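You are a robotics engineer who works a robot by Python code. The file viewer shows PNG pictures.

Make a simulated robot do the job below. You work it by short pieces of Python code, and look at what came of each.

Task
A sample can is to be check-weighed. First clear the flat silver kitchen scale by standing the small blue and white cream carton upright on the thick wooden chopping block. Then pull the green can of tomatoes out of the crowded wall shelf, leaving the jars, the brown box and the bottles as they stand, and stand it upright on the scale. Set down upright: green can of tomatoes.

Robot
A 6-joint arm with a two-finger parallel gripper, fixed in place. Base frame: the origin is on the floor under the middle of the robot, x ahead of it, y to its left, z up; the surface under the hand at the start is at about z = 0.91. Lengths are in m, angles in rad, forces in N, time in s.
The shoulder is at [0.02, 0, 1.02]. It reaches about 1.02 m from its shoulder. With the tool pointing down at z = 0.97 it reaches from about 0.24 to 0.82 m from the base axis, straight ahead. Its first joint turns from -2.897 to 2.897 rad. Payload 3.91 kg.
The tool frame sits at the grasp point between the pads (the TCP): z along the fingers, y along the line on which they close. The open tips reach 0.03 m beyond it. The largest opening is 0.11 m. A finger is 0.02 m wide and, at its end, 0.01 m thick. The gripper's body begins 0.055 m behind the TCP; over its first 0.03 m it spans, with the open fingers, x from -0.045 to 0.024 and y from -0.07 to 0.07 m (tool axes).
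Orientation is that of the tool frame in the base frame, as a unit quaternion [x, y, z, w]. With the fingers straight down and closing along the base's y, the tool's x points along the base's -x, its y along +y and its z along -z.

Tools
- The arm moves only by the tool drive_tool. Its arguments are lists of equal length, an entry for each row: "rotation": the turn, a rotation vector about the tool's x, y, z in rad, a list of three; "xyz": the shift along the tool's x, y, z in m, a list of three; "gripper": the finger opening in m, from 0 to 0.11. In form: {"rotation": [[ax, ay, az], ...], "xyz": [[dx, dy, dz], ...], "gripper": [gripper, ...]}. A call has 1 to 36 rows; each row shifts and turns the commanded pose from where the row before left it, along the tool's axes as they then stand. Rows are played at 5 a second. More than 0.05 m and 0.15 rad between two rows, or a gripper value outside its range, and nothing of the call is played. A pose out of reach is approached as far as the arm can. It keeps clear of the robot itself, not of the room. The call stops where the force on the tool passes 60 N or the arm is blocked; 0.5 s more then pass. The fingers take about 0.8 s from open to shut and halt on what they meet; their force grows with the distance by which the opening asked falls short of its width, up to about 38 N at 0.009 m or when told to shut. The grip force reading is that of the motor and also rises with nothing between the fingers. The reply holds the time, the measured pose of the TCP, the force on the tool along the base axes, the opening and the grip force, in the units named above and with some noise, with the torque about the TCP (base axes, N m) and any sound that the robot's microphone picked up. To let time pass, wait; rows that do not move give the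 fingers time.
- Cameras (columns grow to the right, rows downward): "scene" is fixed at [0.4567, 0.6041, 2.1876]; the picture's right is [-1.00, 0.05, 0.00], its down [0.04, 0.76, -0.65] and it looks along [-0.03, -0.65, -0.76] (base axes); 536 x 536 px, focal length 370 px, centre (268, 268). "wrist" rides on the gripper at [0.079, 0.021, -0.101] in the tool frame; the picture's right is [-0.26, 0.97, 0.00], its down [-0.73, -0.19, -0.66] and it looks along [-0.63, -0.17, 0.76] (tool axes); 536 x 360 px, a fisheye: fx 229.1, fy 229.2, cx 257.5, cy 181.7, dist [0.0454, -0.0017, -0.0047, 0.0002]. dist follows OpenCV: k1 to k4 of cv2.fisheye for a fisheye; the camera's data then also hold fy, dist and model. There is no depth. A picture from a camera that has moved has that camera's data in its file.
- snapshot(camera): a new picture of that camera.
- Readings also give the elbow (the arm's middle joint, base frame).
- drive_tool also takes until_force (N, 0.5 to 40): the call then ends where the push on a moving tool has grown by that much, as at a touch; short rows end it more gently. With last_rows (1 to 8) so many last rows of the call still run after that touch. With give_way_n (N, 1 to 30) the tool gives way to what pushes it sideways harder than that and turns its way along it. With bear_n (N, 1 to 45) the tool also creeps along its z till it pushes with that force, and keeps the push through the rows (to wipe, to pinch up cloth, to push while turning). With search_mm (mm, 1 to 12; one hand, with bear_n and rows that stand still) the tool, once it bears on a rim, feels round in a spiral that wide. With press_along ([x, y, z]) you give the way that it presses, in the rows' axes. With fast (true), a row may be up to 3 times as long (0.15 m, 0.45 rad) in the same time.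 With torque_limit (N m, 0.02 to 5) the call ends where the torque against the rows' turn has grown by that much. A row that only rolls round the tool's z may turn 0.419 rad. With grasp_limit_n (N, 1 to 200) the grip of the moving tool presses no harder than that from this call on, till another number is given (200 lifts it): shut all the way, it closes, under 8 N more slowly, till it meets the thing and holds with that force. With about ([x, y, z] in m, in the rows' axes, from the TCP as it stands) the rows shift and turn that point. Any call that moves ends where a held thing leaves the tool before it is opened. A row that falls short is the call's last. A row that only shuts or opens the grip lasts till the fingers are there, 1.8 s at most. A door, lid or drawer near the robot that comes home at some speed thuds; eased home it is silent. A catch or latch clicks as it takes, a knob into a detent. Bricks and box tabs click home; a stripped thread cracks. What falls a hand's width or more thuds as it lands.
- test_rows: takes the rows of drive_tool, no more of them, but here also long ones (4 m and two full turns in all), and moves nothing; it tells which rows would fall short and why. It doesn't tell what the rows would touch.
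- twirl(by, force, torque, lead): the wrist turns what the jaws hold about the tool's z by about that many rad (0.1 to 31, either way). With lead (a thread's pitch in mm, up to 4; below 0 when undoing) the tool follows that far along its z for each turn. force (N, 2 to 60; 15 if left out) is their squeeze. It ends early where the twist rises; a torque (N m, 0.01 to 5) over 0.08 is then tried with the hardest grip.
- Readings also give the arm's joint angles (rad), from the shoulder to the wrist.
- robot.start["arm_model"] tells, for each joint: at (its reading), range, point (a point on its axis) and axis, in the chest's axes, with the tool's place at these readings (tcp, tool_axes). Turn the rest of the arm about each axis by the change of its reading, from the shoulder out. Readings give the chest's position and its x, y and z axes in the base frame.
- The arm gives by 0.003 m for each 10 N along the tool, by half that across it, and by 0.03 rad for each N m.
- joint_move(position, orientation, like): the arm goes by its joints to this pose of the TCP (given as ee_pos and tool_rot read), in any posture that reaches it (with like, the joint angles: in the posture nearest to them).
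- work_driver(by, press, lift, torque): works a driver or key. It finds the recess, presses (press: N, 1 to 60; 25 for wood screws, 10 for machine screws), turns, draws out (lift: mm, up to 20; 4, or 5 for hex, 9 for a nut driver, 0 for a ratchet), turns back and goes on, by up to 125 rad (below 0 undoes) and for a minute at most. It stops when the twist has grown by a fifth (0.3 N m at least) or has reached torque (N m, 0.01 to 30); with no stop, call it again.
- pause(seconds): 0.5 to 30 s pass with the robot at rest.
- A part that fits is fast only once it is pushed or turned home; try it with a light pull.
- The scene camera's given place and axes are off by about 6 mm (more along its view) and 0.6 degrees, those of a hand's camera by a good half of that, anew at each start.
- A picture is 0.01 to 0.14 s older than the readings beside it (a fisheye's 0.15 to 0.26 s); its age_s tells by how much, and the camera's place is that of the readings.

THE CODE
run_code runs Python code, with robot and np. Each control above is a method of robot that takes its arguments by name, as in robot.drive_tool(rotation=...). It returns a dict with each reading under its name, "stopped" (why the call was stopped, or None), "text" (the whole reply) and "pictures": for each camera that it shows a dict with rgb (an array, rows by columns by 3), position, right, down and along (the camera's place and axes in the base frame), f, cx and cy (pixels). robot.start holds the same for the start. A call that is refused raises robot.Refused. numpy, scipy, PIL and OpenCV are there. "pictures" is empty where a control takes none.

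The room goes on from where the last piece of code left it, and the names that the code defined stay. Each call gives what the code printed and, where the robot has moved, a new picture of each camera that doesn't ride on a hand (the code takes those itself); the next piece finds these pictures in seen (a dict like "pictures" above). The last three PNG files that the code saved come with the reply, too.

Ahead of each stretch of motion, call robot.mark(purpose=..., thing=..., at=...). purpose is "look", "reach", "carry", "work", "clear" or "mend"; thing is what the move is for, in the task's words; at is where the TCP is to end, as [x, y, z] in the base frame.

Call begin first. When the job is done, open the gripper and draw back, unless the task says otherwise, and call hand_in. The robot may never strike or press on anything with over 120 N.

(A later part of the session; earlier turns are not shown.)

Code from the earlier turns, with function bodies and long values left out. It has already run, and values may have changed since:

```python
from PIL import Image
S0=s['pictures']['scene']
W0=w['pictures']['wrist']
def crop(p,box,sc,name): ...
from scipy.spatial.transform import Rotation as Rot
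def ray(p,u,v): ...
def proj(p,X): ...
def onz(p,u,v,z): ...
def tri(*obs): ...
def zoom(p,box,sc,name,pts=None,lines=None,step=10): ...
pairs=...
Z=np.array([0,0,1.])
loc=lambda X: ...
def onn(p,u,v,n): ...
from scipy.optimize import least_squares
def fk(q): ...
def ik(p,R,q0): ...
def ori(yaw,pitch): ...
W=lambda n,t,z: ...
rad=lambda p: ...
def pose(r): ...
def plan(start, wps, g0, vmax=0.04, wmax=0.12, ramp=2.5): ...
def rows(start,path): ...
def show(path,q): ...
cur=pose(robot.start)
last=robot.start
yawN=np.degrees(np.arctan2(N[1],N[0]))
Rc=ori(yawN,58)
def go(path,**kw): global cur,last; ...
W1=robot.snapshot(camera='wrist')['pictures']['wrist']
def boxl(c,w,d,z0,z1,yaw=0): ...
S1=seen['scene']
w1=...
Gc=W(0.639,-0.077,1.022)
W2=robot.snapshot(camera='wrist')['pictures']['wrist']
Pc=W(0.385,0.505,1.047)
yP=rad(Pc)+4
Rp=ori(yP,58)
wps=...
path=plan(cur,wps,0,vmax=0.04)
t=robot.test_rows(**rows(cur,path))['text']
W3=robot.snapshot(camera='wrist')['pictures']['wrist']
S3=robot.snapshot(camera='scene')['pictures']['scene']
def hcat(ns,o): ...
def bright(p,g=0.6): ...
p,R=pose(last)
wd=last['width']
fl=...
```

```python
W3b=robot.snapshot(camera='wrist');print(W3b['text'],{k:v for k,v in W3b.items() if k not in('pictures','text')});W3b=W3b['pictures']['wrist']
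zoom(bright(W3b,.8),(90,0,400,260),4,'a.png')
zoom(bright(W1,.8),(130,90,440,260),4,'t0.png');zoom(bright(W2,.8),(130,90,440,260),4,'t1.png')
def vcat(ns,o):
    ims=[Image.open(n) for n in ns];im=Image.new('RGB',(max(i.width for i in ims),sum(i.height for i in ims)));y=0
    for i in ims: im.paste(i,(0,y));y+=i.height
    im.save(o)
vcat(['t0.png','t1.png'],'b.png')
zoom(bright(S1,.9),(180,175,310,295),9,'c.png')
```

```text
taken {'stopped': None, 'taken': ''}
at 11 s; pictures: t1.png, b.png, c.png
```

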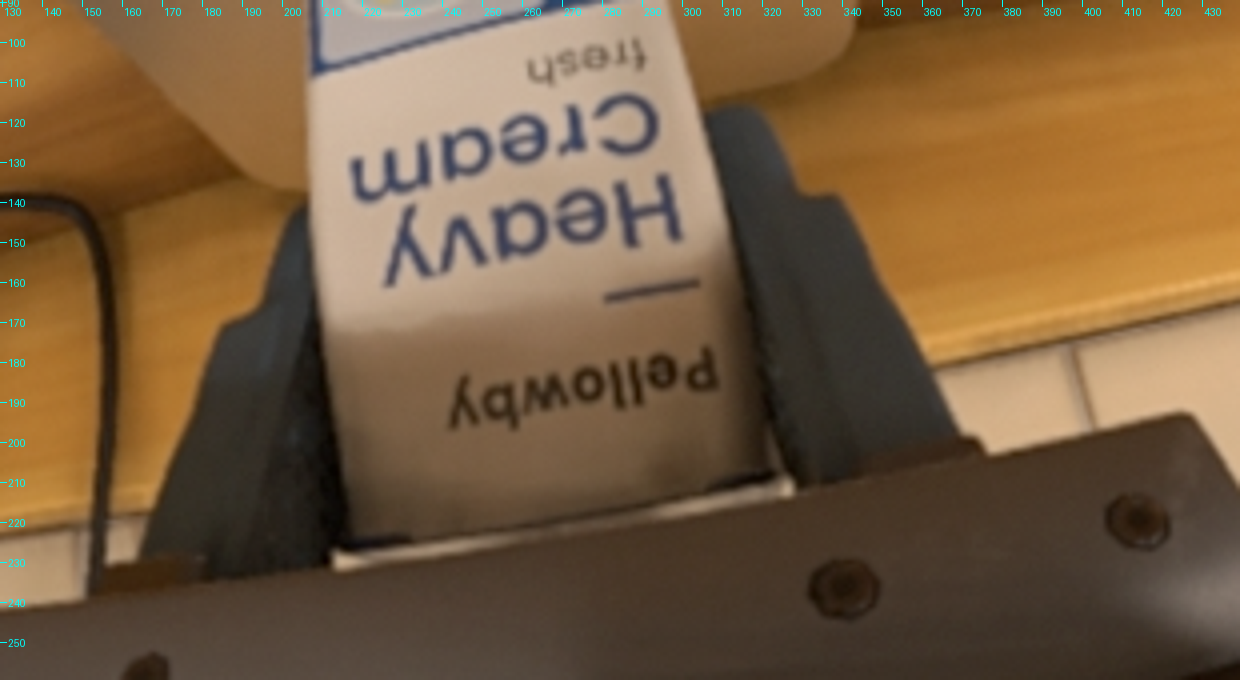

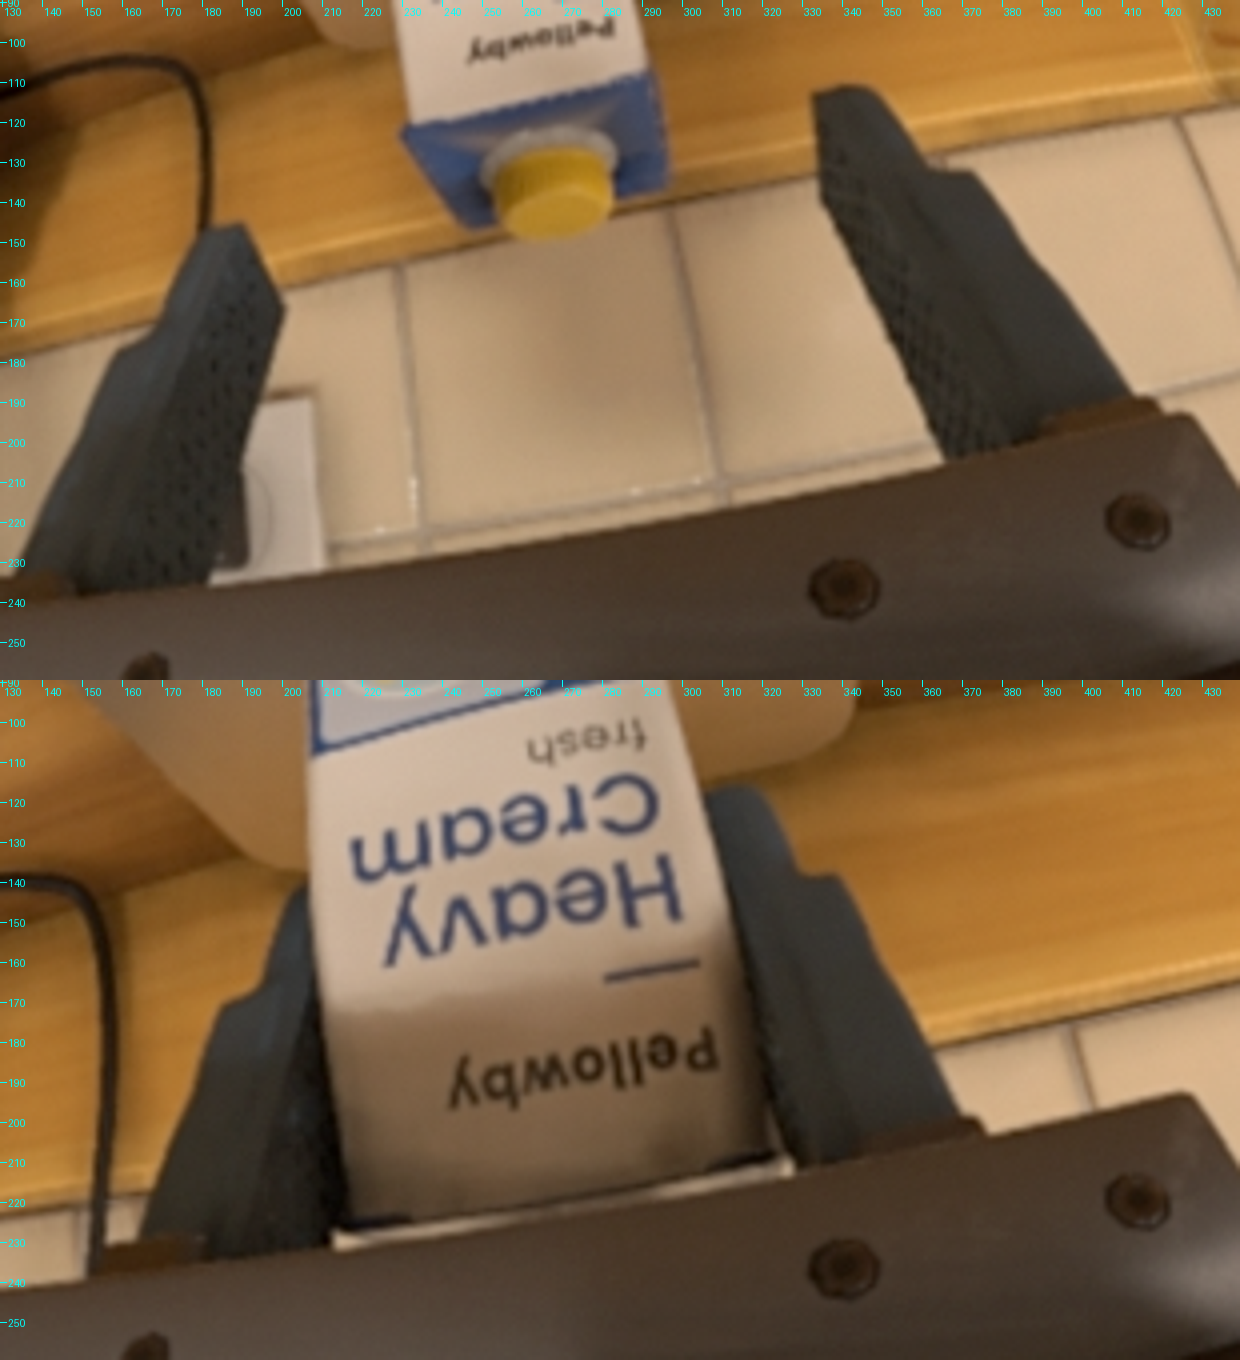

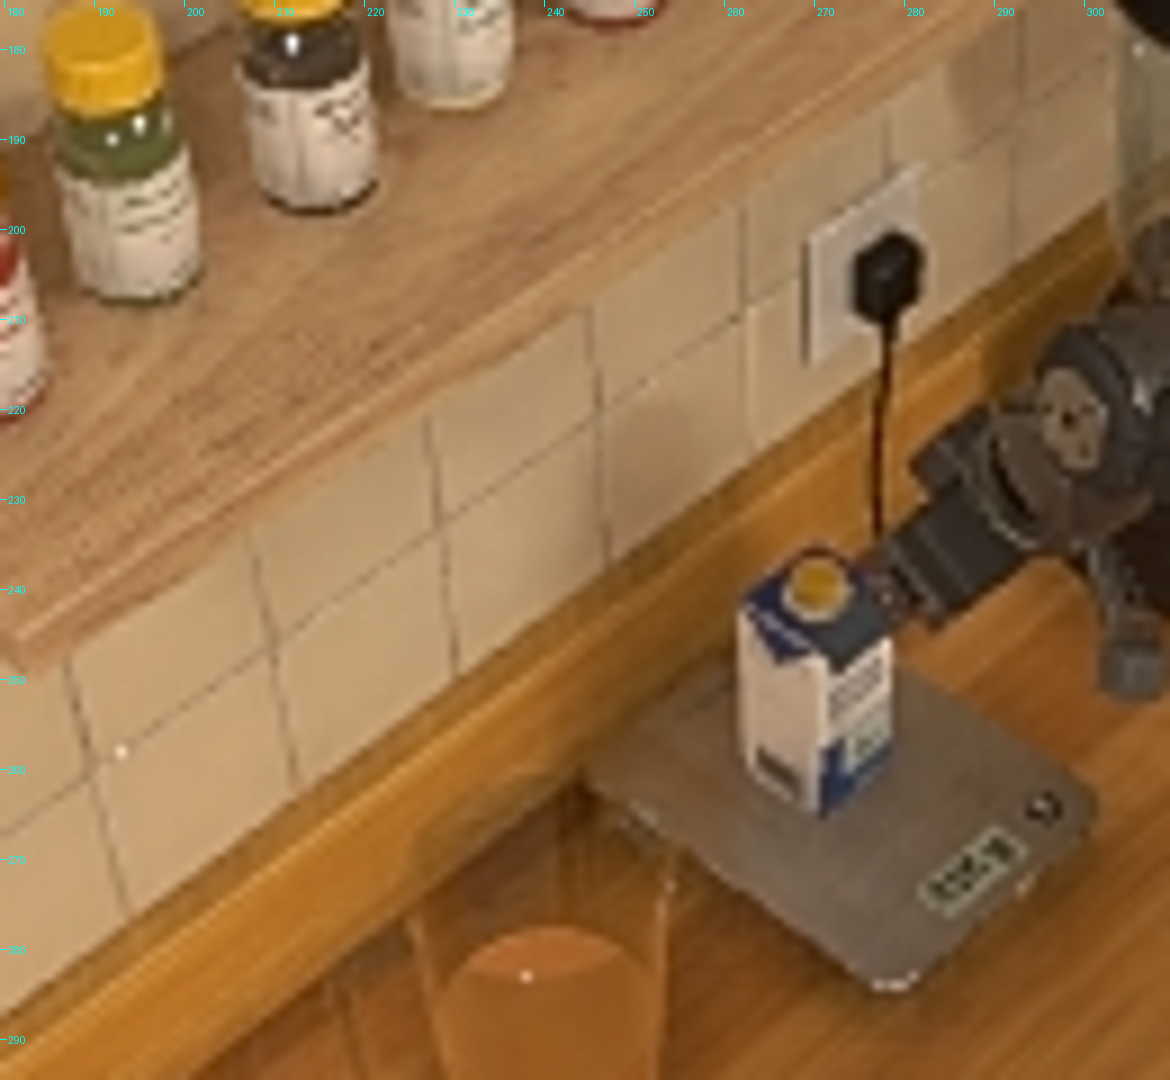

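View /workdir/runs/start0/a.png

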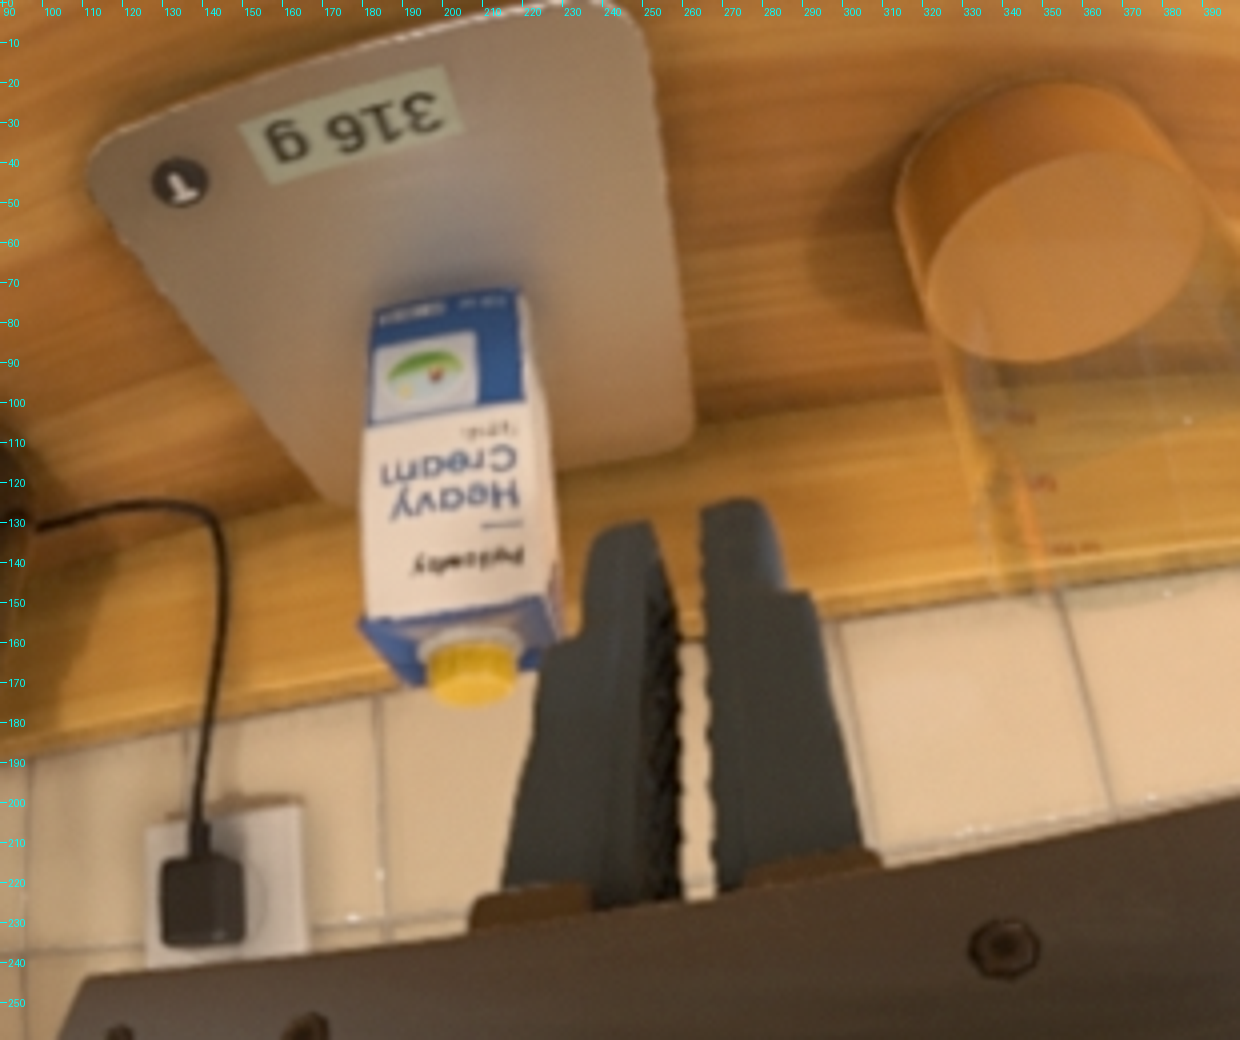

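```python
def adj(p,c):
    q=dict(p);B=np.c_[p['right'],p['down'],p['along']];B2=B@Rot.from_rotvec(c[3:]).as_matrix()
    q['position']=p['position']+B@c[:3];q['right'],q['down'],q['along']=B2.T;return q
p0,R0=pose(robot.start)
WT=dict(W0);WT['position']=R0.T@(W0['position']-p0)
for k in('right','down','along'):WT[k]=R0.T@W0[k]
pics={'S':S0,'W0':W0,'W1':W1,'W3':W3b}
obs={'button':{'S':(295.5,264.3),'W0':(84.6,106.7),'W3':(134.5,44.8)},
'disp':{'S':(287.4,271.3),'W0':(103.3,114.8),'W3':(177.6,30.7)},
'tA':{'S':(262.3,209.7),'W0':(40.5,211.5),'W1':(232.5,223),'W3':(185,229.5)},
'tB':{'S':(246,221),'W0':(72.5,229),'W1':(309.5,210.5),'W3':(246,222.5)},
'tC':{'S':(228.5,233),'W3':(306,213)},
'blockFR':{'S':(292.5,366.5),'W0':(310.3,62)},'blockBR':{'S':(223.5,309.5),'W0':(222.5,191.5),'W3':(446,59)},
'spoon':{'S':(241.8,368),'W0':(326,147.8)},
'sh1':{'S':(292.5,330.5),'W0':(218.3,70)},'sh2':{'S':(287,338),'W0':(237,76.3)},'sh3':{'S':(305,344.4),'W0':(243.7,39.8)},'sh4':{'S':(298.2,353.4),'W0':(266.2,50)}}
for k,uv in w1.items(): obs[k]={'S':pairs[k][0],'W0':pairs[k][1],'W1':uv}
fing=[(0.1099,-1,1,(176.5,148.5)),(0.1099,-1,-1,(189,169)),(0.1099,1,1,(347,110.5)),(0.1099,1,-1,(348,136)),(0.0911,-1,1,(190,145.3)),(0.0911,-1,-1,(200.8,166.5)),(0.0911,1,1,(332.3,113)),(0.0911,1,-1,(335,140))]
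def BA():
    ks=list(obs);X0=np.array([tri(*[(pics[c],*uv) for c,uv in obs[k].items()])[0] for k in ks]);wn=[c for c in pics if c!='S']
    def f(x):
        cw,cs,ft=x[:6],x[6:12],x[12:15];e=x[15:15+6*len(wn)].reshape(-1,6);X=x[15+6*len(wn):].reshape(-1,3)
        pp={c:adj(pics[c],cw+e[i]) for i,c in enumerate(wn)};pp['S']=adj(S0,cs)
        r=[cw/np.r_[[.0025]*3,[.005]*3],cs/np.r_[.005,.005,.01,[.008]*3],(ft-[0.01,0.03,0])/[.002,.002,.001],(e/np.r_[[.0006]*3,[.002]*3]).ravel()]
        wt=adj(WT,cw)
        for w,s,sx,uv in fing: r.append((proj(wt,[sx*ft[0],s*(w/2+ft[2]),ft[1]])-uv)/1.0)
        for k,Xi in zip(ks,X):
            for c,uv in obs[k].items(): r.append((proj(pp[c],Xi)-uv)/(0.5 if c=='S' else 0.8))
        return np.concatenate(r)
    r=least_squares(f,np.r_[np.zeros(12),0.01,0.03,0,np.zeros(6*len(wn)),X0.ravel()],loss='soft_l1',x_scale=0.01)
    X=dict(zip(ks,r.x[15+6*len(wn):].reshape(-1,3)));print('rms',np.sqrt((r.fun**2).mean()),np.abs(r.fun).max(),r.x[:15])
    for k in X: print(k,loc(X[k]))
    return r.x[:6],r.x[6:12],X
cw,cs,X=BA()
Wc=adj(W3b,cw);Sc=adj(S3,cs)
print('cap now',loc(onz(Wc,207.5,169.5,X['cap'][2])),loc(tri((Wc,207.5,169.5),(Sc,270,239.4))[0]))
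zb=X['disp'][2]
print('bottom corners',loc(onz(Wc,182.5,77,zb)),loc(onz(Wc,219,71.3,zb)))
print('W2 bottom',loc(onz(adj(W2,cw),206,52,zb)),loc(onz(adj(W2,cw),276.5,32.5,zb)))
```

```text
rms 0.45617674259744273 1.8995521911807873 [-0.0026  0.002   0.0047 -0.0005  0.     -0.0047 -0.0004 -0.0011 -0.0031
  0.0027 -0.0027  0.0051  0.0095  0.0298  0.0018]
button [ 0.5452 -0.1349  0.9344]
disp [ 0.5481 -0.0825  0.929 ]
tA [ 0.7676 -0.1593  1.1124]
tB [ 0.7671 -0.0542  1.1134]
tC [0.771  0.0448 1.1112]
blockFR [0.2297 0.2615 0.9592]
blockBR [0.5866 0.2637 0.968 ]
spoon [0.3518 0.3926 0.9761]
sh1 [0.3397 0.1279 0.9169]
sh2 [0.3343 0.1669 0.9143]
sh3 [0.2635 0.1427 0.9179]
sh4 [0.2592 0.1891 0.9164]
cap [ 0.6511 -0.0816  1.0632]
c_bot_FL [ 0.6238 -0.0572  0.9324]
c_bot_FR [ 0.6244 -0.1089  0.9313]
c_top_FL [ 0.626  -0.0552  1.0492]
c_top_FR [ 0.6252 -0.1084  1.0499]
c_top_BL [ 0.6766 -0.0549  1.0503]
cap now [ 0.6434 -0.0765  1.0632] [ 0.6504 -0.0792  1.061 ]
bottom corners [ 0.6227 -0.1021  0.929 ] [ 0.6271 -0.0514  0.929 ]
W2 bottom [ 0.6266 -0.1023  0.929 ] [ 0.6269 -0.0513  0.929 ]
at 11 s; pictures: none, as the robot has not moved
```

```python
print('top',loc(onz(Wc,179,155,1.0495)),loc(onz(Wc,224.5,148,1.0495)))
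Rc=ori(yawN-2,50);Gc=W(0.650,-0.077,1.013);pre=Gc-0.10*Rc[:,2]
path=plan(cur,[(pre,Rc,0.085)],0.085,vmax=0.03)
robot.mark(purpose='mend',thing='cream carton',at=Gc.tolist())
go(path,grasp_limit_n=200)
W4=robot.snapshot(camera='wrist')['pictures']['wrist']
zoom(bright(adj(W4,cw),.8),(170,0,370,220),5,'a.png',lines=boxl((0.651,-0.078),0.051,0.051,0.930,1.0495))
```

```text
top [ 0.6209 -0.1027  1.0495] [ 0.6236 -0.0506  1.0495]
time_s: 12.3
ee_pos: [0.3577, -0.4718, 1.088]
tool_rot: [0.377, 0.861, -0.138, 0.312]
contact_force: [1.4, 0.7, -1.1]
moment: [0.02, 0.0, 0.01]
width: 0.0848
grip_force: 0.1
joint angles: [0.986, 0.297, 0.0, 1.679, 0.22, 0.487, -0.319]
elbow: [0.075, -0.0788, 1.431]
joints allow a turn about the tool's z of: [3.316, -2.618]
chest position: [-0.0, -0.0007, 1.0204]
chest axes: [[1.0, 0.0, 0.0], [0.0, 1.0, 0.0001], [0.0, -0.0001, 1.0]]
local [ 0.5873 -0.0752  1.088 ] err [ 0.0008 -0.0014 -0.0016] [-0.0003  0.003   0.0034]
at 12 s; pictures: scene, a.png
```

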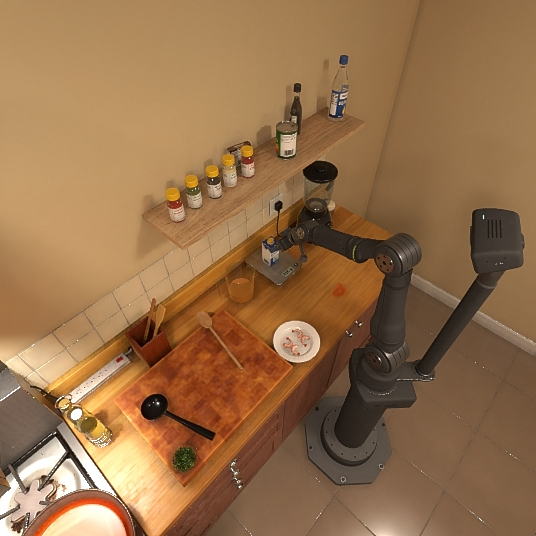

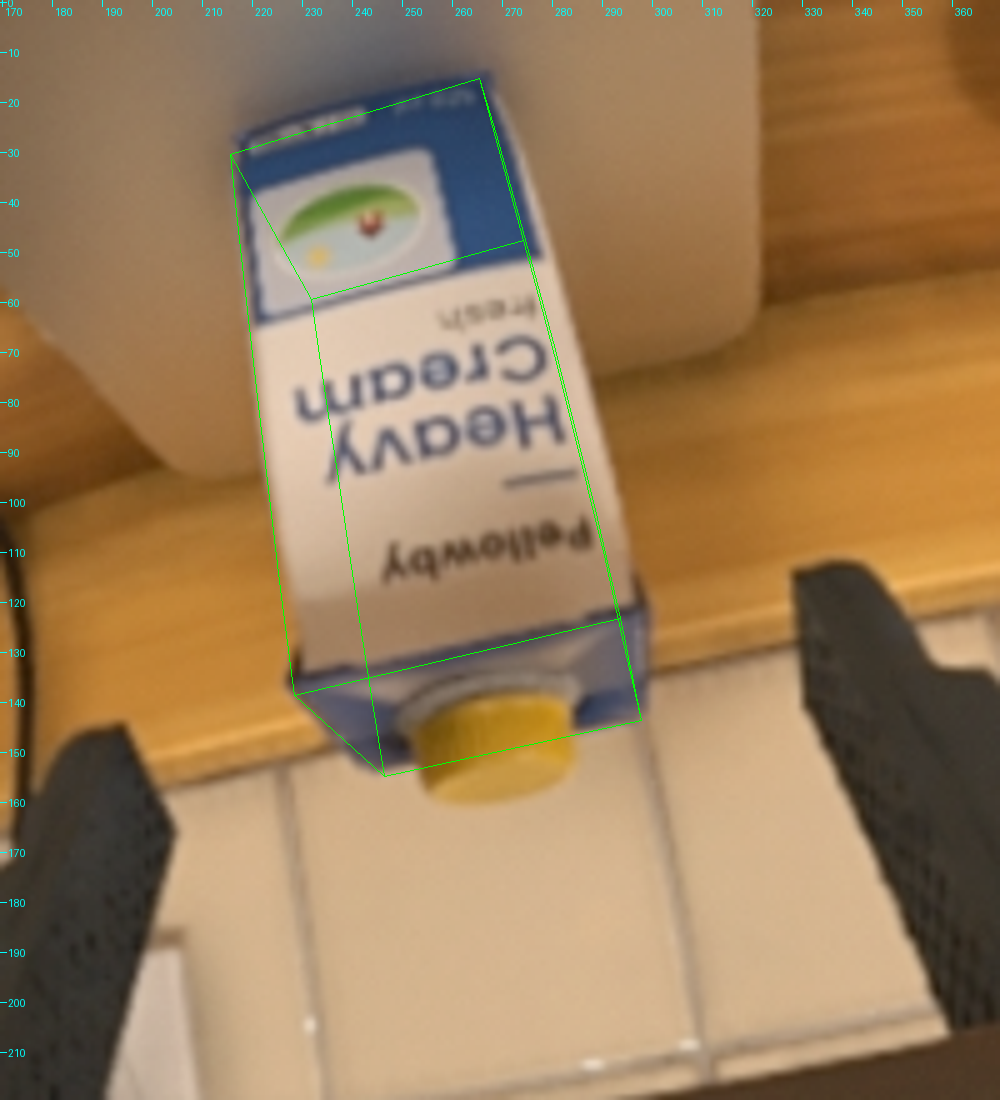

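```python
Gc=W(0.647,-0.0762,1.014)
robot.mark(purpose='mend',thing='cream carton',at=Gc.tolist())
path=plan(cur,[(Gc,Rc,0.078)],0.085,vmax=0.025)+[(Gc,Rc,0.044)]*3
go(path)
W5=robot.snapshot(camera='wrist')['pictures']['wrist']
zoom(bright(adj(W5,cw),.8),(0,0,536,360),2,'a.png',lines=boxl((0.648,-0.077),0.051,0.051,0.930,1.0495),step=20)
S5=robot.snapshot(camera='scene')['pictures']['scene'];zoom(bright(S5,.8),(245,215,315,285),14,'b.png')
```

```text
time_s: 14.9
ee_pos: [0.3989, -0.5181, 1.0133]
tool_rot: [0.378, 0.861, -0.138, 0.311]
contact_force: [0.6, -0.3, 0.4]
mean force: [-0.01, -0.64, 0.31]
moment: [-0.02, 0.03, 0.0]
width: 0.0543
grip_force: 38.0
joint angles: [0.967, 0.517, 0.0, 1.587, 0.253, 0.36, -0.347]
elbow: [0.1237, -0.1479, 1.4028]
joints allow a turn about the tool's z of: [3.316, -2.618]
chest position: [-0.0, -0.0006, 1.0204]
chest axes: [[1.0, 0.0, 0.0], [0.0, 1.0, 0.0], [0.0, 0.0, 1.0]]
local [ 0.6492 -0.0782  1.0133] err [ 0.0001 -0.003  -0.0007] [0.0011 0.0044 0.0014]
at 15 s; pictures: scene, a.png, b.png
```

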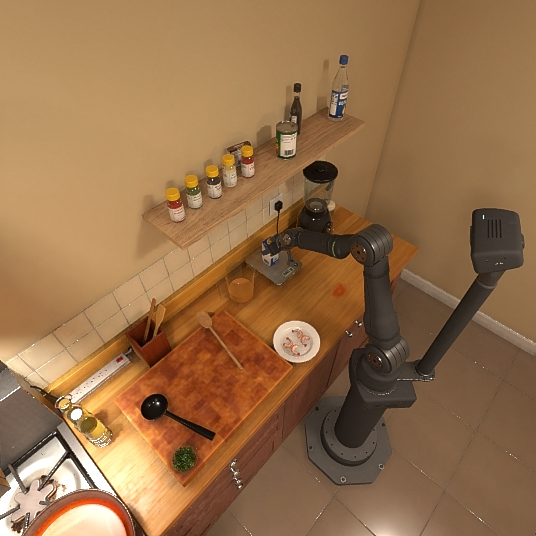

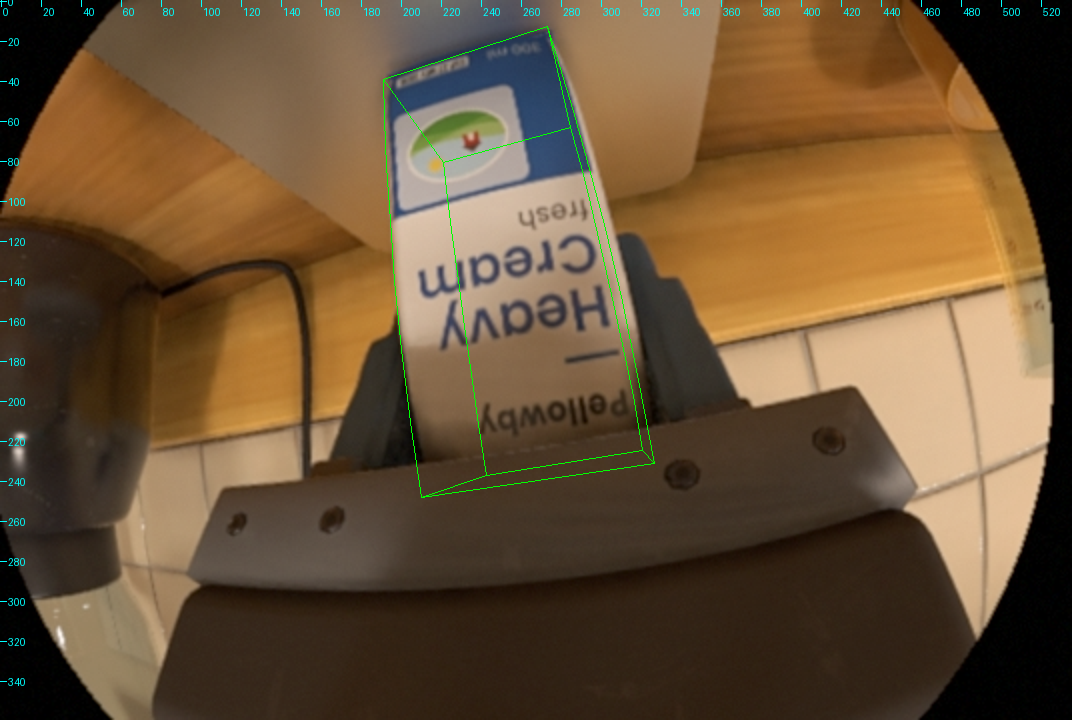

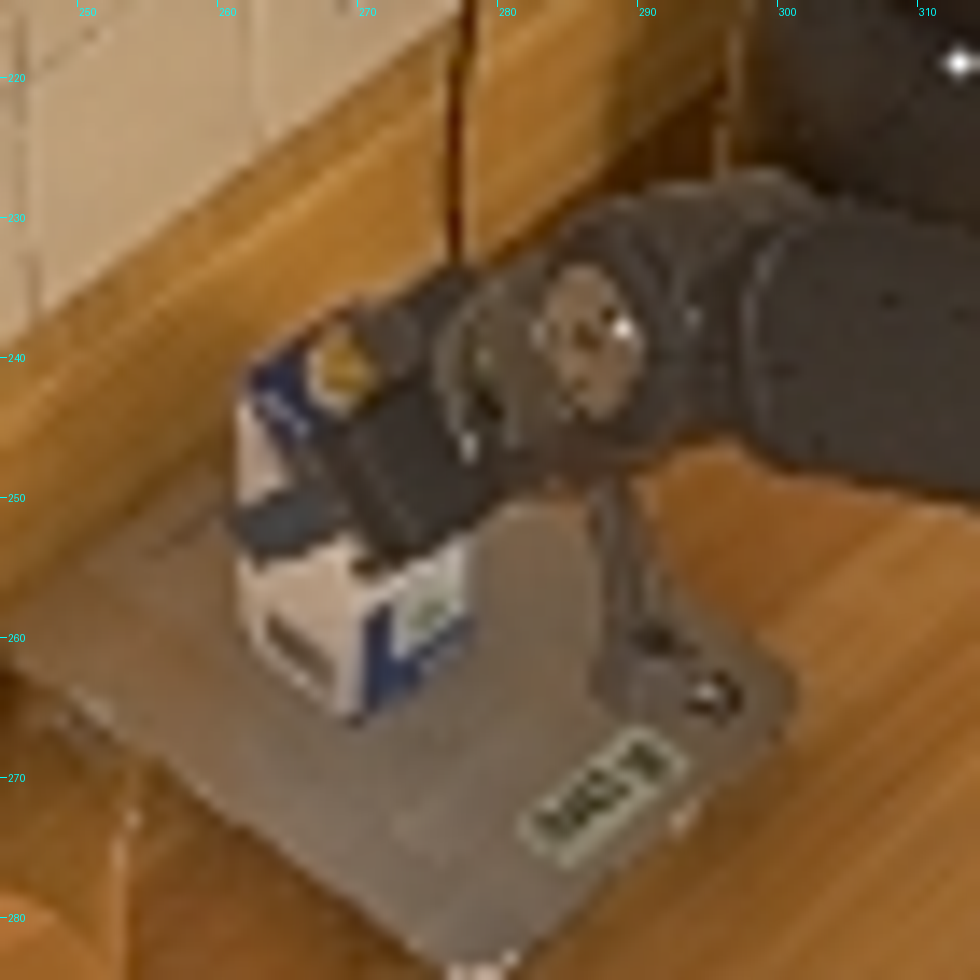

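```python
Pc=W(0.385,0.505,1.047)
robot.mark(purpose='carry',thing='cream carton',at=Pc.tolist())
go([(Gc+dz*Z,Rc,0.044) for dz in (0.003,0.009,0.015,0.015,0.015)])
W6=robot.snapshot(camera='wrist')['pictures']['wrist']
zoom(bright(W5,.8),(150,0,380,250),3,'t0.png');zoom(bright(W6,.8),(150,0,380,250),3,'t1.png');hcat(['t0.png','t1.png'],'a.png')
import os;os.remove('t0.png');os.remove('t1.png')
```

```text
time_s: 16.0
ee_pos: [0.3988, -0.517, 1.0285]
tool_rot: [0.378, 0.861, -0.138, 0.311]
contact_force: [0.2, -0.8, -2.5]
mean force: [-0.08, 0.06, -3.11]
moment: [0.01, -0.02, -0.02]
width: 0.0543
grip_force: 38.6
joint angles: [0.967, 0.496, 0.0, 1.573, 0.234, 0.394, -0.325]
elbow: [0.1195, -0.1404, 1.4039]
joints allow a turn about the tool's z of: [3.316, -2.618]
chest position: [-0.0, -0.0006, 1.0204]
chest axes: [[1.0, 0.0, 0.0], [0.0, 1.0, 0.0001], [0.0, -0.0001, 1.0]]
local [ 0.6483 -0.0775  1.0285] err [ 0.     -0.0019 -0.0005] [0.0011 0.0044 0.0014]
at 16 s; pictures: scene, a.png
```

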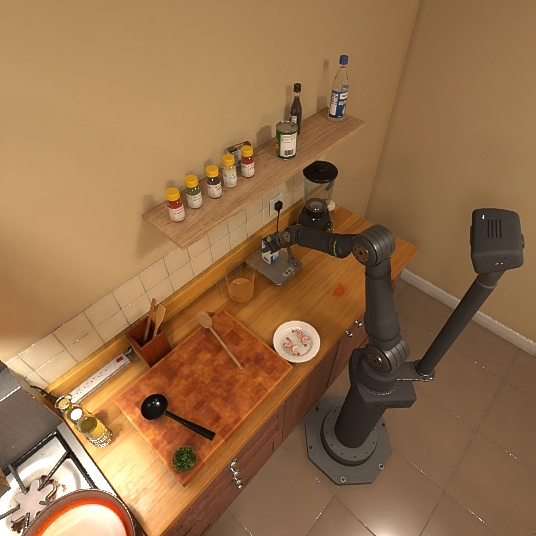

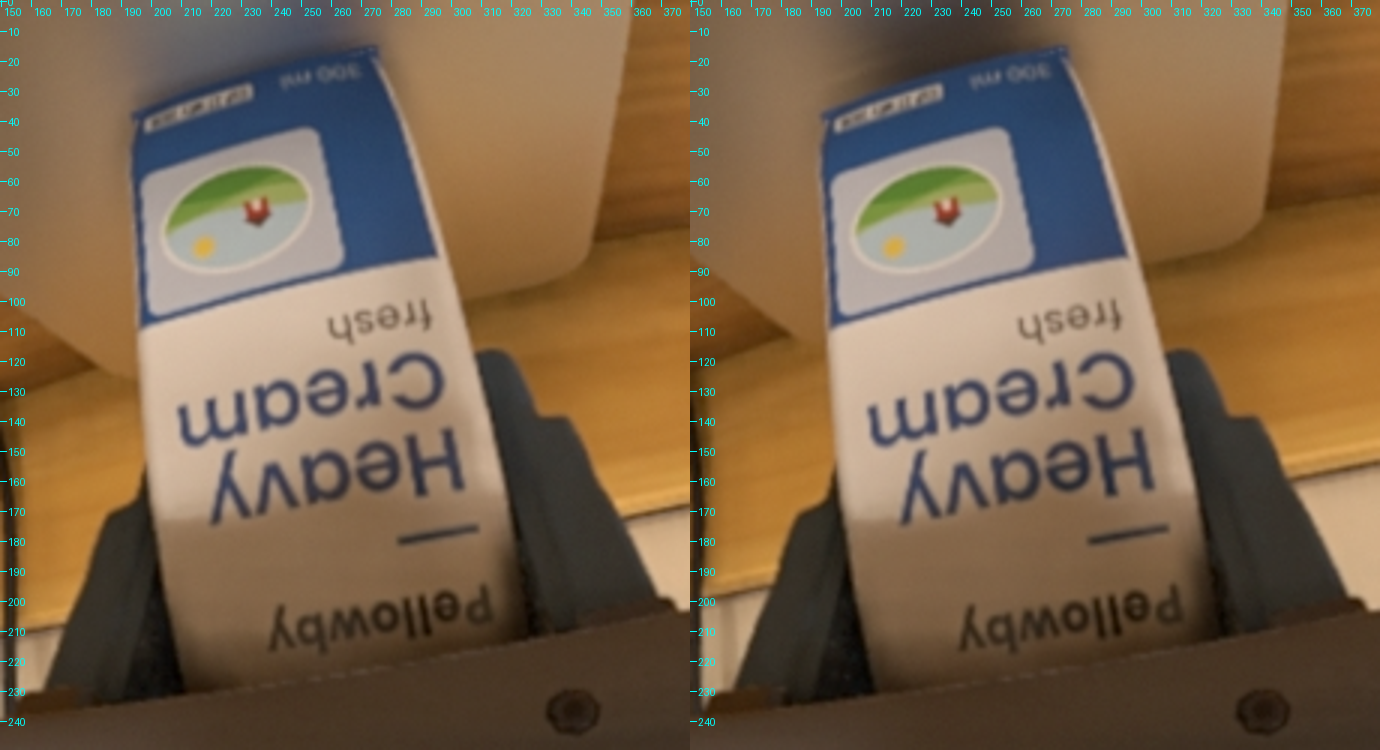

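```python
g=0.044;yP=rad(Pc);Rp=ori(yP,50)
wps=[(W(0.57,-0.055,1.085),ori(yawN-2,50),g),(W(0.45,0.16,1.12),ori(-25,50),g),(W(0.39,0.46,1.11),ori(yP-3,50),g),(Pc+0.015*Z,Rp,g)]
path=plan(cur,wps,g,vmax=0.036,ramp=4); print(len(path))
t=robot.test_rows(**rows(cur,path))['text'];print(t)
assert 'every row' in t
go(path)
W7=robot.snapshot(camera='wrist')['pictures']['wrist']
zoom(W7,(0,0,536,360),2,'a.png',step=20)
S7=robot.snapshot(camera='scene')['pictures']['scene']
zoom(adj(S7,cs),(130,300,290,460),6,'b.png',pts=[W(0.385,0.505,0.963)])
```

```text
24
every row is in reach
time_s: 21.3
ee_pos: [0.6283, 0.0776, 1.0625]
tool_rot: [-0.061, 0.937, 0.024, 0.342]
contact_force: [0.4, 0.2, -2.9]
moment: [-0.01, 0.01, -0.04]
width: 0.0543
grip_force: 38.4
joint angles: [-0.126, 0.396, 0.0, 1.621, 0.012, 0.426, -0.012]
elbow: [0.1549, 0.0175, 1.4198]
joints allow a turn about the tool's z of: [2.967, -2.967]
chest position: [0.0001, -0.0006, 1.0204]
chest axes: [[1.0, 0.0, -0.0001], [0.0, 1.0, 0.0], [0.0001, 0.0, 1.0]]
local [0.3847 0.5028 1.0625] err [-0.0018 -0.0013  0.0005] [ 0.0035 -0.0016  0.0025]
at 21 s; pictures: scene, a.png, b.png
```

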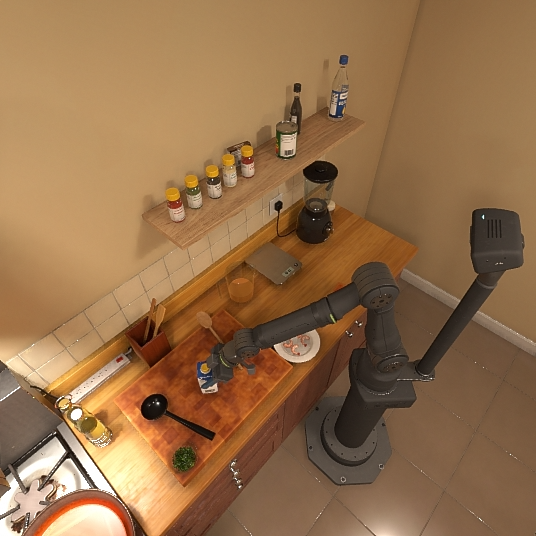

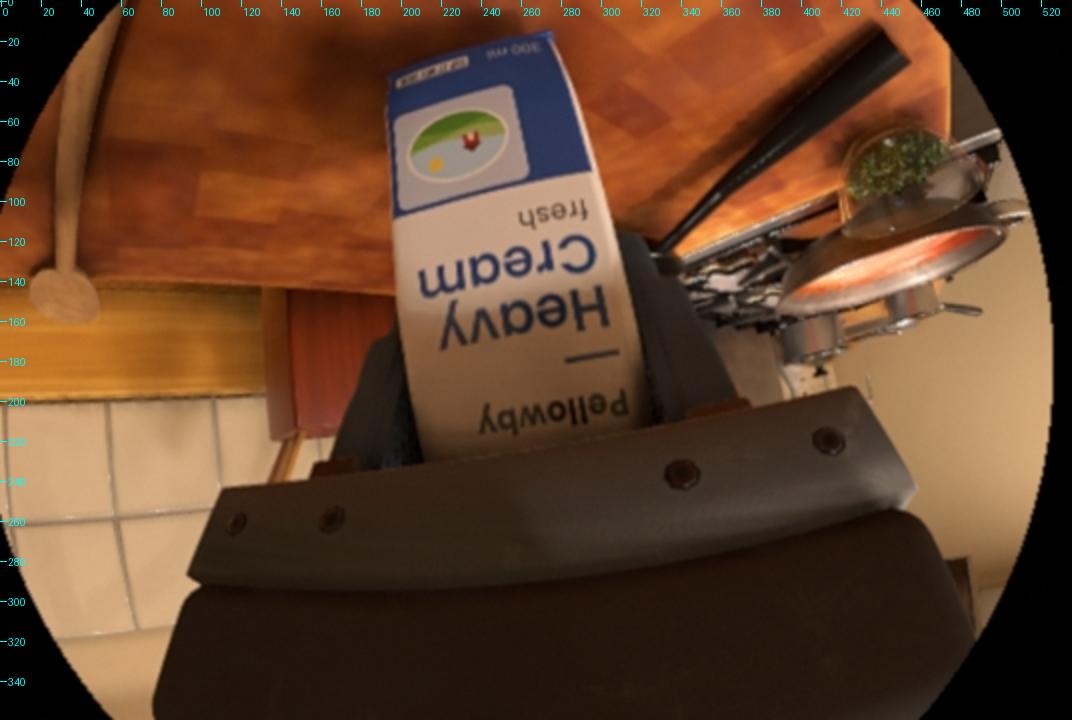

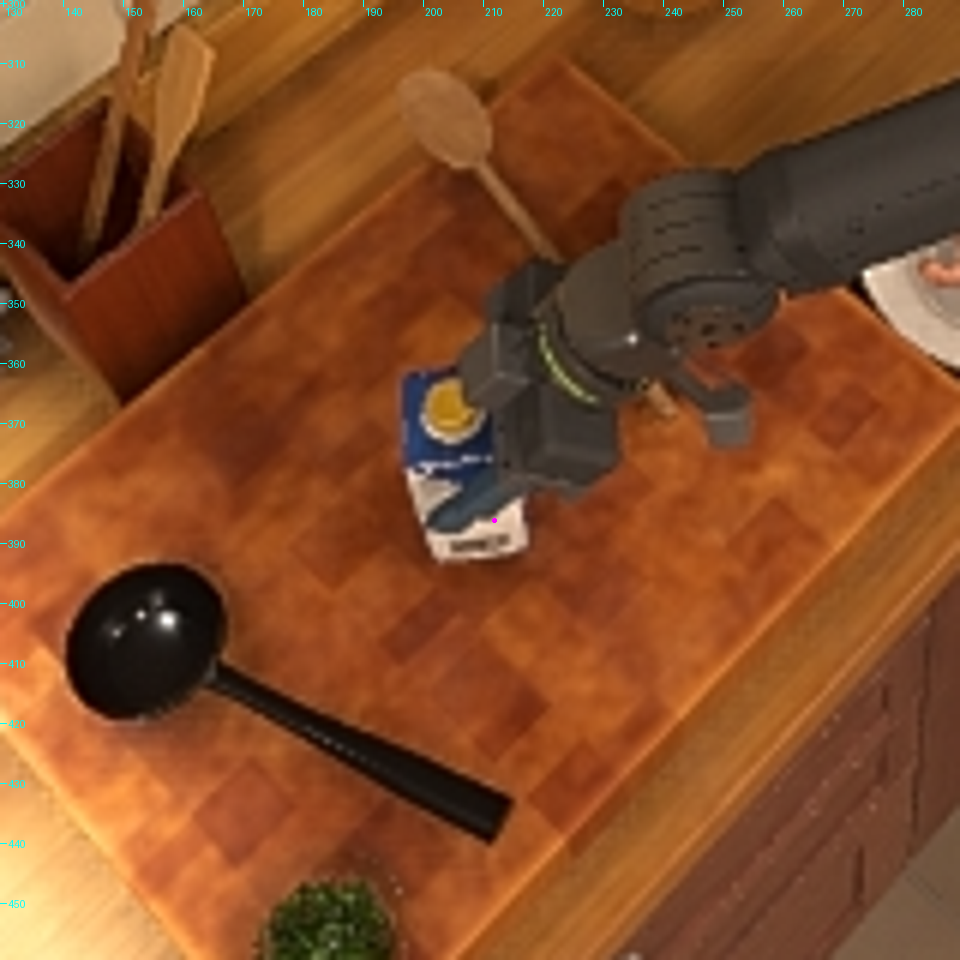

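```python
p=cur[0]
go([(p-0.003*(i+1)*Z,Rp,g) for i in range(10)],until_force=3.5)
```

```text
time_s: 22.9
ee_pos: [0.6279, 0.0776, 1.0513]
tool_rot: [-0.061, 0.937, 0.024, 0.342]
contact_force: [-0.3, 0.4, -3.2]
moment: [0.0, 0.03, -0.03]
width: 0.0543
grip_force: 37.8
joint angles: [-0.127, 0.408, 0.0, 1.635, 0.005, 0.4, -0.003]
elbow: [0.1588, 0.0156, 1.4169]
joints allow a turn about the tool's z of: [2.967, -2.967]
chest position: [0.0001, -0.0006, 1.0204]
chest axes: [[1.0, 0.0, -0.0001], [0.0, 1.0, 0.0], [0.0001, 0.0, 1.0]]
stopped in row 6: the force on the tool changed by as much as was asked; the commanded pose now lies on the row's line, as far along as the tool got
local [0.3844 0.5025 1.0513] err [-0.0022 -0.0013  0.0193] [ 0.0035 -0.0016  0.0025]
at 23 s; pictures: scene
```

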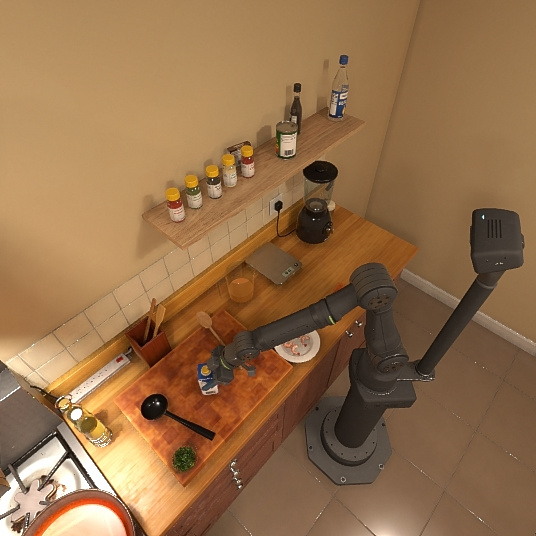

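```python
p,R=cur
go([(p-0.0015*Z,R,g)]*3)
```

```text
time_s: 23.5
ee_pos: [0.6295, 0.0779, 1.0519]
tool_rot: [-0.06, 0.938, 0.023, 0.342]
contact_force: [0.5, 1.1, 2.6]
mean force: [0.08, 0.92, 2.28]
moment: [0.01, 0.03, -0.01]
width: 0.0543
grip_force: 37.8
joint angles: [-0.126, 0.408, 0.0, 1.635, 0.01, 0.4, -0.009]
elbow: [0.1588, 0.0156, 1.4169]
joints allow a turn about the tool's z of: [2.967, -2.967]
chest position: [-0.0, -0.0006, 1.0204]
chest axes: [[1.0, 0.0, 0.0], [0.0, 1.0, 0.0], [0.0, 0.0, 1.0]]
local [0.3853 0.5038 1.0519] err [0.0016 0.0003 0.0021] [-0.0012  0.0006 -0.0027]
at 24 s; pictures: scene
```

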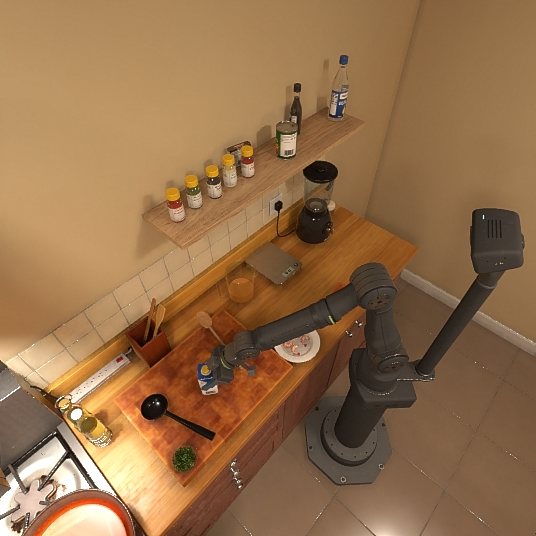

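```python
Sc=adj(S0,cs)
for wn in (0.768,0.778):
    A=onn(Sc,141.5,214.5,wn);B=onn(Sc,326,106.5,wn); print(wn,loc(A),loc(B)); z=(A[2]+B[2])/2
    print('  front',loc(onz(Sc,181,245.5,z)),loc(onz(Sc,364.5,121.5,z)),'can',loc(onz(Sc,285.3,153,z)),'bottle',loc(onz(Sc,294,131,z)),'jar',loc(onz(Sc,247.5,173,z)))
def cyl(c,r,z0,z1):
    a=np.linspace(0,2*np.pi,40)
    return [[W(c[0]+r*np.cos(x),c[1]+r*np.sin(x),z) for x in a] for z in (z0,z1)]
zs=1.419;cc=loc(onz(Sc,285.3,153,zs));print(cc)
zoom(Sc,(255,105,320,170),14,'a.png',lines=cyl(cc,0.037,zs,zs+0.11))
for th in (20,25,28,30):
  for p in (W(cc[0],cc[1],zs+0.075),W(0.635,-0.08,1.005)):
    print(th,end=' ');show([(p,ori(rad(p),th),0)],[1,.4,0,1,0,.5,0])
bl=loc(onz(Sc,313,229,0.91));print('blender',bl,loc(onn(Sc,320,168,bl[0])))
```

```text
0.768 [0.768  0.3791 1.4307] [ 0.768  -0.5663  1.43  ]
  front [0.5727 0.3805 1.4303] [ 0.5741 -0.5676  1.4303] can [ 0.6623 -0.1772  1.4303] bottle [ 0.739  -0.318   1.4303] jar [0.678  0.0046 1.4303]
0.778 [0.778  0.3748 1.422 ] [ 0.778  -0.5813  1.4214]
  front [0.5805 0.3763 1.4217] [ 0.5819 -0.5826  1.4217] can [ 0.6711 -0.1877  1.4217] bottle [ 0.7486 -0.3301  1.4217] jar [ 0.6869 -0.0039  1.4217]
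[ 0.6739 -0.191   1.419 ]
20 [ 0.674 -0.191  1.494] [ 1.1   0.37 -0.    0.77  0.    0.78  0.  ] 0.0 wrist [ 0.49  -0.134  1.564] 0
20 [ 0.635 -0.08   1.005] [ 0.95  0.55  0.    1.87  0.   -0.5  -0.  ] 0.0 wrist [ 0.445 -0.051  1.075] 0
25 [ 0.674 -0.191  1.494] [1.1  0.41 0.   0.67 0.   0.93 0.  ] 0.0 wrist [ 0.497 -0.136  1.581] 0
25 [ 0.635 -0.08   1.005] [ 0.95  0.52 -0.    1.84  0.   -0.36 -0.  ] 0.0 wrist [ 0.451 -0.052  1.092] 0
28 [ 0.674 -0.191  1.494] [ 1.1   0.44 -0.    0.6   0.    1.02  0.  ] 0.0 wrist [ 0.501 -0.137  1.59 ] 0
28 [ 0.635 -0.08   1.005] [ 0.95  0.51 -0.    1.82  0.   -0.28 -0.  ] 0.0 wrist [ 0.456 -0.053  1.101] 0
30 [ 0.674 -0.191  1.494] [ 1.1   0.46 -0.    0.56  0.    1.08  0.  ] 0.0 wrist [ 0.504 -0.138  1.597] 0
30 [ 0.635 -0.08   1.005] [ 0.95  0.51 -0.    1.81  0.   -0.22 -0.  ] 0.0 wrist [ 0.46  -0.053  1.108] 0
blender [ 0.6435 -0.3905  0.91  ] [ 0.6435 -0.3885  1.2676]
at 24 s; pictures: a.png
```

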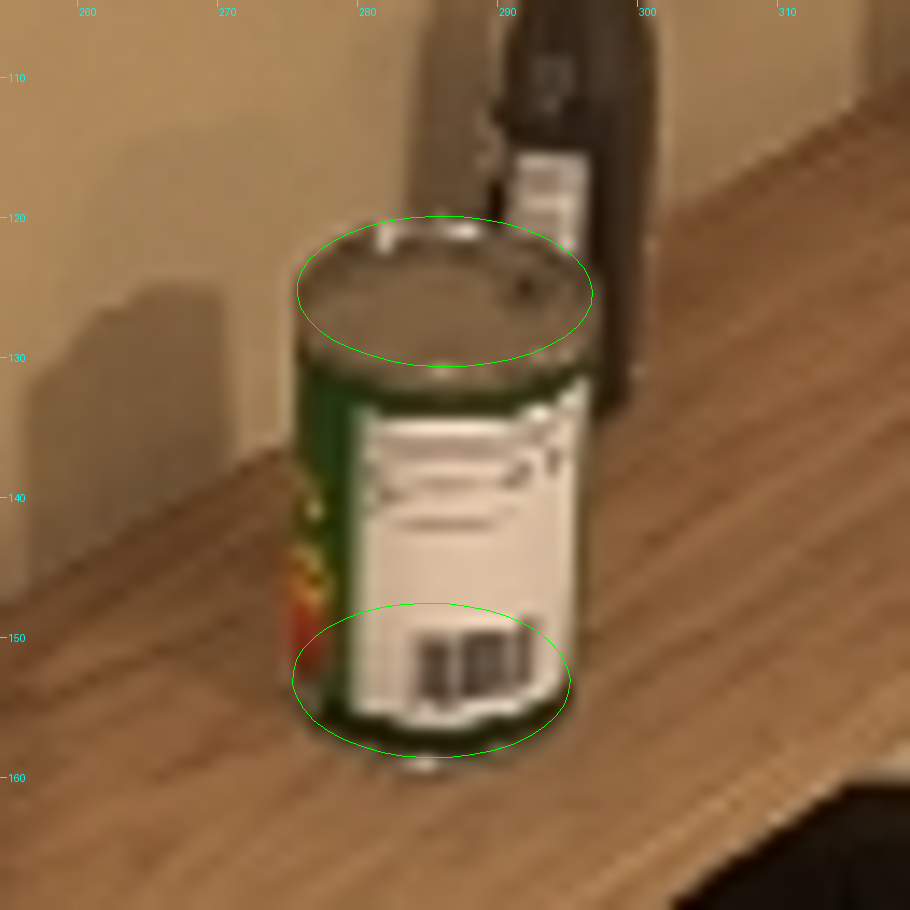

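```python
Gk=W(0.667,-0.183,1.50);yK=rad(Gk);Rk=ori(yK,28);hK=np.array([np.cos(np.radians(yK)),np.sin(np.radians(yK)),0])
preK=Gk-0.135*hK+0.03*Z
p,R=cur;back=p-0.09*R[:,2]
a1=W(0.42,0.19,1.38);a2=W(0.485,-0.07,1.52)
path=plan(cur,[(back,R,0.10),(a1,ori(rad(a1),38),0.11),(a2,ori(rad(a2),29),0.11),(preK,Rk,0.11)],0.10,vmax=0.045,ramp=3)
print(len(path));show(path,last['joint angles'])
t=robot.test_rows(**rows(cur,path))['text'];print(t);assert 'every row' in t
robot.mark(purpose='clear',thing='cream carton',at=back.tolist())
go([(p,R,0.10)])
assert last['width']>0.085
robot.mark(purpose='reach',thing='green can of tomatoes',at=Gk.tolist())
go(path)
W8=robot.snapshot(camera='wrist')['pictures']['wrist']
zoom(bright(adj(W8,cw),.8),(0,0,536,360),2,'a.png',lines=cyl((0.667,-0.183),0.038,1.425,1.533),step=20)
zoom(bright(adj(W8,cw),.8),(180,40,340,220),6,'b.png')
```

```text
22
[0.379 0.498 1.058] [-0.13  0.38  0.    1.65  0.01  0.41 -0.01] 0.0 wrist [0.3   0.392 1.214] 0.1
[0.367 0.486 1.076] [-0.13  0.33  0.    1.68  0.    0.44  0.  ] 0.0 wrist [0.288 0.38  1.233] 0.1
[0.351 0.465 1.107] [-0.13  0.23  0.    1.7   0.    0.5   0.  ] 0.0 wrist [0.272 0.359 1.264] 0.1
[0.351 0.437 1.142] [-0.11  0.15  0.    1.72 -0.03  0.56  0.04] 0.0 wrist [0.265 0.333 1.297] 0.101
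[0.355 0.409 1.176] [-0.08  0.07  0.    1.72 -0.07  0.62  0.09] 0.0 wrist [0.26  0.308 1.327] 0.102
[0.362 0.379 1.209] [-0.04 -0.    0.    1.71 -0.09  0.67  0.12] 0.0 wrist [0.257 0.282 1.357] 0.103
[0.37  0.349 1.241] [ 0.01 -0.06  0.    1.68 -0.1   0.73  0.13] 0.0 wrist [0.258 0.257 1.385] 0.104
[0.38  0.318 1.272] [ 0.07 -0.1   0.    1.65 -0.1   0.78  0.12] 0.0 wrist [0.259 0.23  1.413] 0.106
[0.391 0.286 1.302] [ 0.14 -0.14  0.    1.62 -0.08  0.83  0.1 ] 0.0 wrist [0.262 0.204 1.439] 0.107
[0.401 0.254 1.331] [ 0.22 -0.17  0.    1.58 -0.06  0.87  0.07] 0.0 wrist [0.266 0.177 1.464] 0.108
[0.412 0.22  1.358] [ 0.31 -0.19  0.    1.53 -0.03  0.91  0.03] 0.0 wrist [0.269 0.15  1.488] 0.109
[0.421 0.184 1.384] [ 0.4  -0.2  -0.    1.48 -0.    0.95  0.  ] 0.0 wrist [0.272 0.122 1.51 ] 0.11
[0.43  0.148 1.409] [ 0.48 -0.21 -0.    1.43 -0.01  0.98  0.01] 0.0 wrist [0.272 0.099 1.531] 0.11
[0.437 0.112 1.434] [ 0.56 -0.2  -0.    1.38 -0.01  1.01  0.  ] 0.0 wrist [0.274 0.076 1.552] 0.11
[0.445 0.074 1.457] [ 0.65 -0.19 -0.    1.32 -0.01  1.04 -0.01] 0.0 wrist [0.276 0.052 1.572] 0.11
[0.453 0.036 1.479] [ 0.75 -0.17 -0.    1.25  0.    1.06 -0.02] 0.0 wrist [0.28  0.027 1.59 ] 0.11
[ 0.463 -0.003  1.498] [ 0.84 -0.14 -0.    1.19  0.01  1.07 -0.02] 0.0 wrist [0.288 0.003 1.605] 0.11
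[ 0.475 -0.043  1.513] [ 0.92 -0.1  -0.    1.13  0.01  1.06 -0.01] 0.0 wrist [ 0.299 -0.022  1.616] 0.11
[ 0.492 -0.084  1.523] [ 1.   -0.04 -0.    1.07  0.01  1.05 -0.01] 0.0 wrist [ 0.316 -0.048  1.621] 0.11
[ 0.515 -0.116  1.528] [ 1.05  0.03 -0.    0.99  0.01  1.05 -0.01] 0.0 wrist [ 0.34  -0.072  1.625] 0.11
[ 0.531 -0.136  1.53 ] [ 1.08  0.08 -0.    0.94  0.    1.05 -0.  ] 0.0 wrist [ 0.357 -0.086  1.626] 0.11
[ 0.538 -0.144  1.53 ] [ 1.09  0.1  -0.    0.92  0.    1.04  0.  ] 0.0 wrist [ 0.365 -0.092  1.626] 0.11
would fall short: row 10, 11, 12, 13, 14, 15, 16 (row 10: the arm would meet the robot's body; short by 0.006 m and 0.0 rad; another posture of the arm reaches the last pose)
Traceback (most recent call last):
  File "code20", line 8, in <module>
    t=robot.test_rows(**rows(cur,path))['text'];print(t);assert 'every row' in t
                                                                ^^^^^^^^^^^^^^^^
AssertionError
at 24 s; pictures: scene
```

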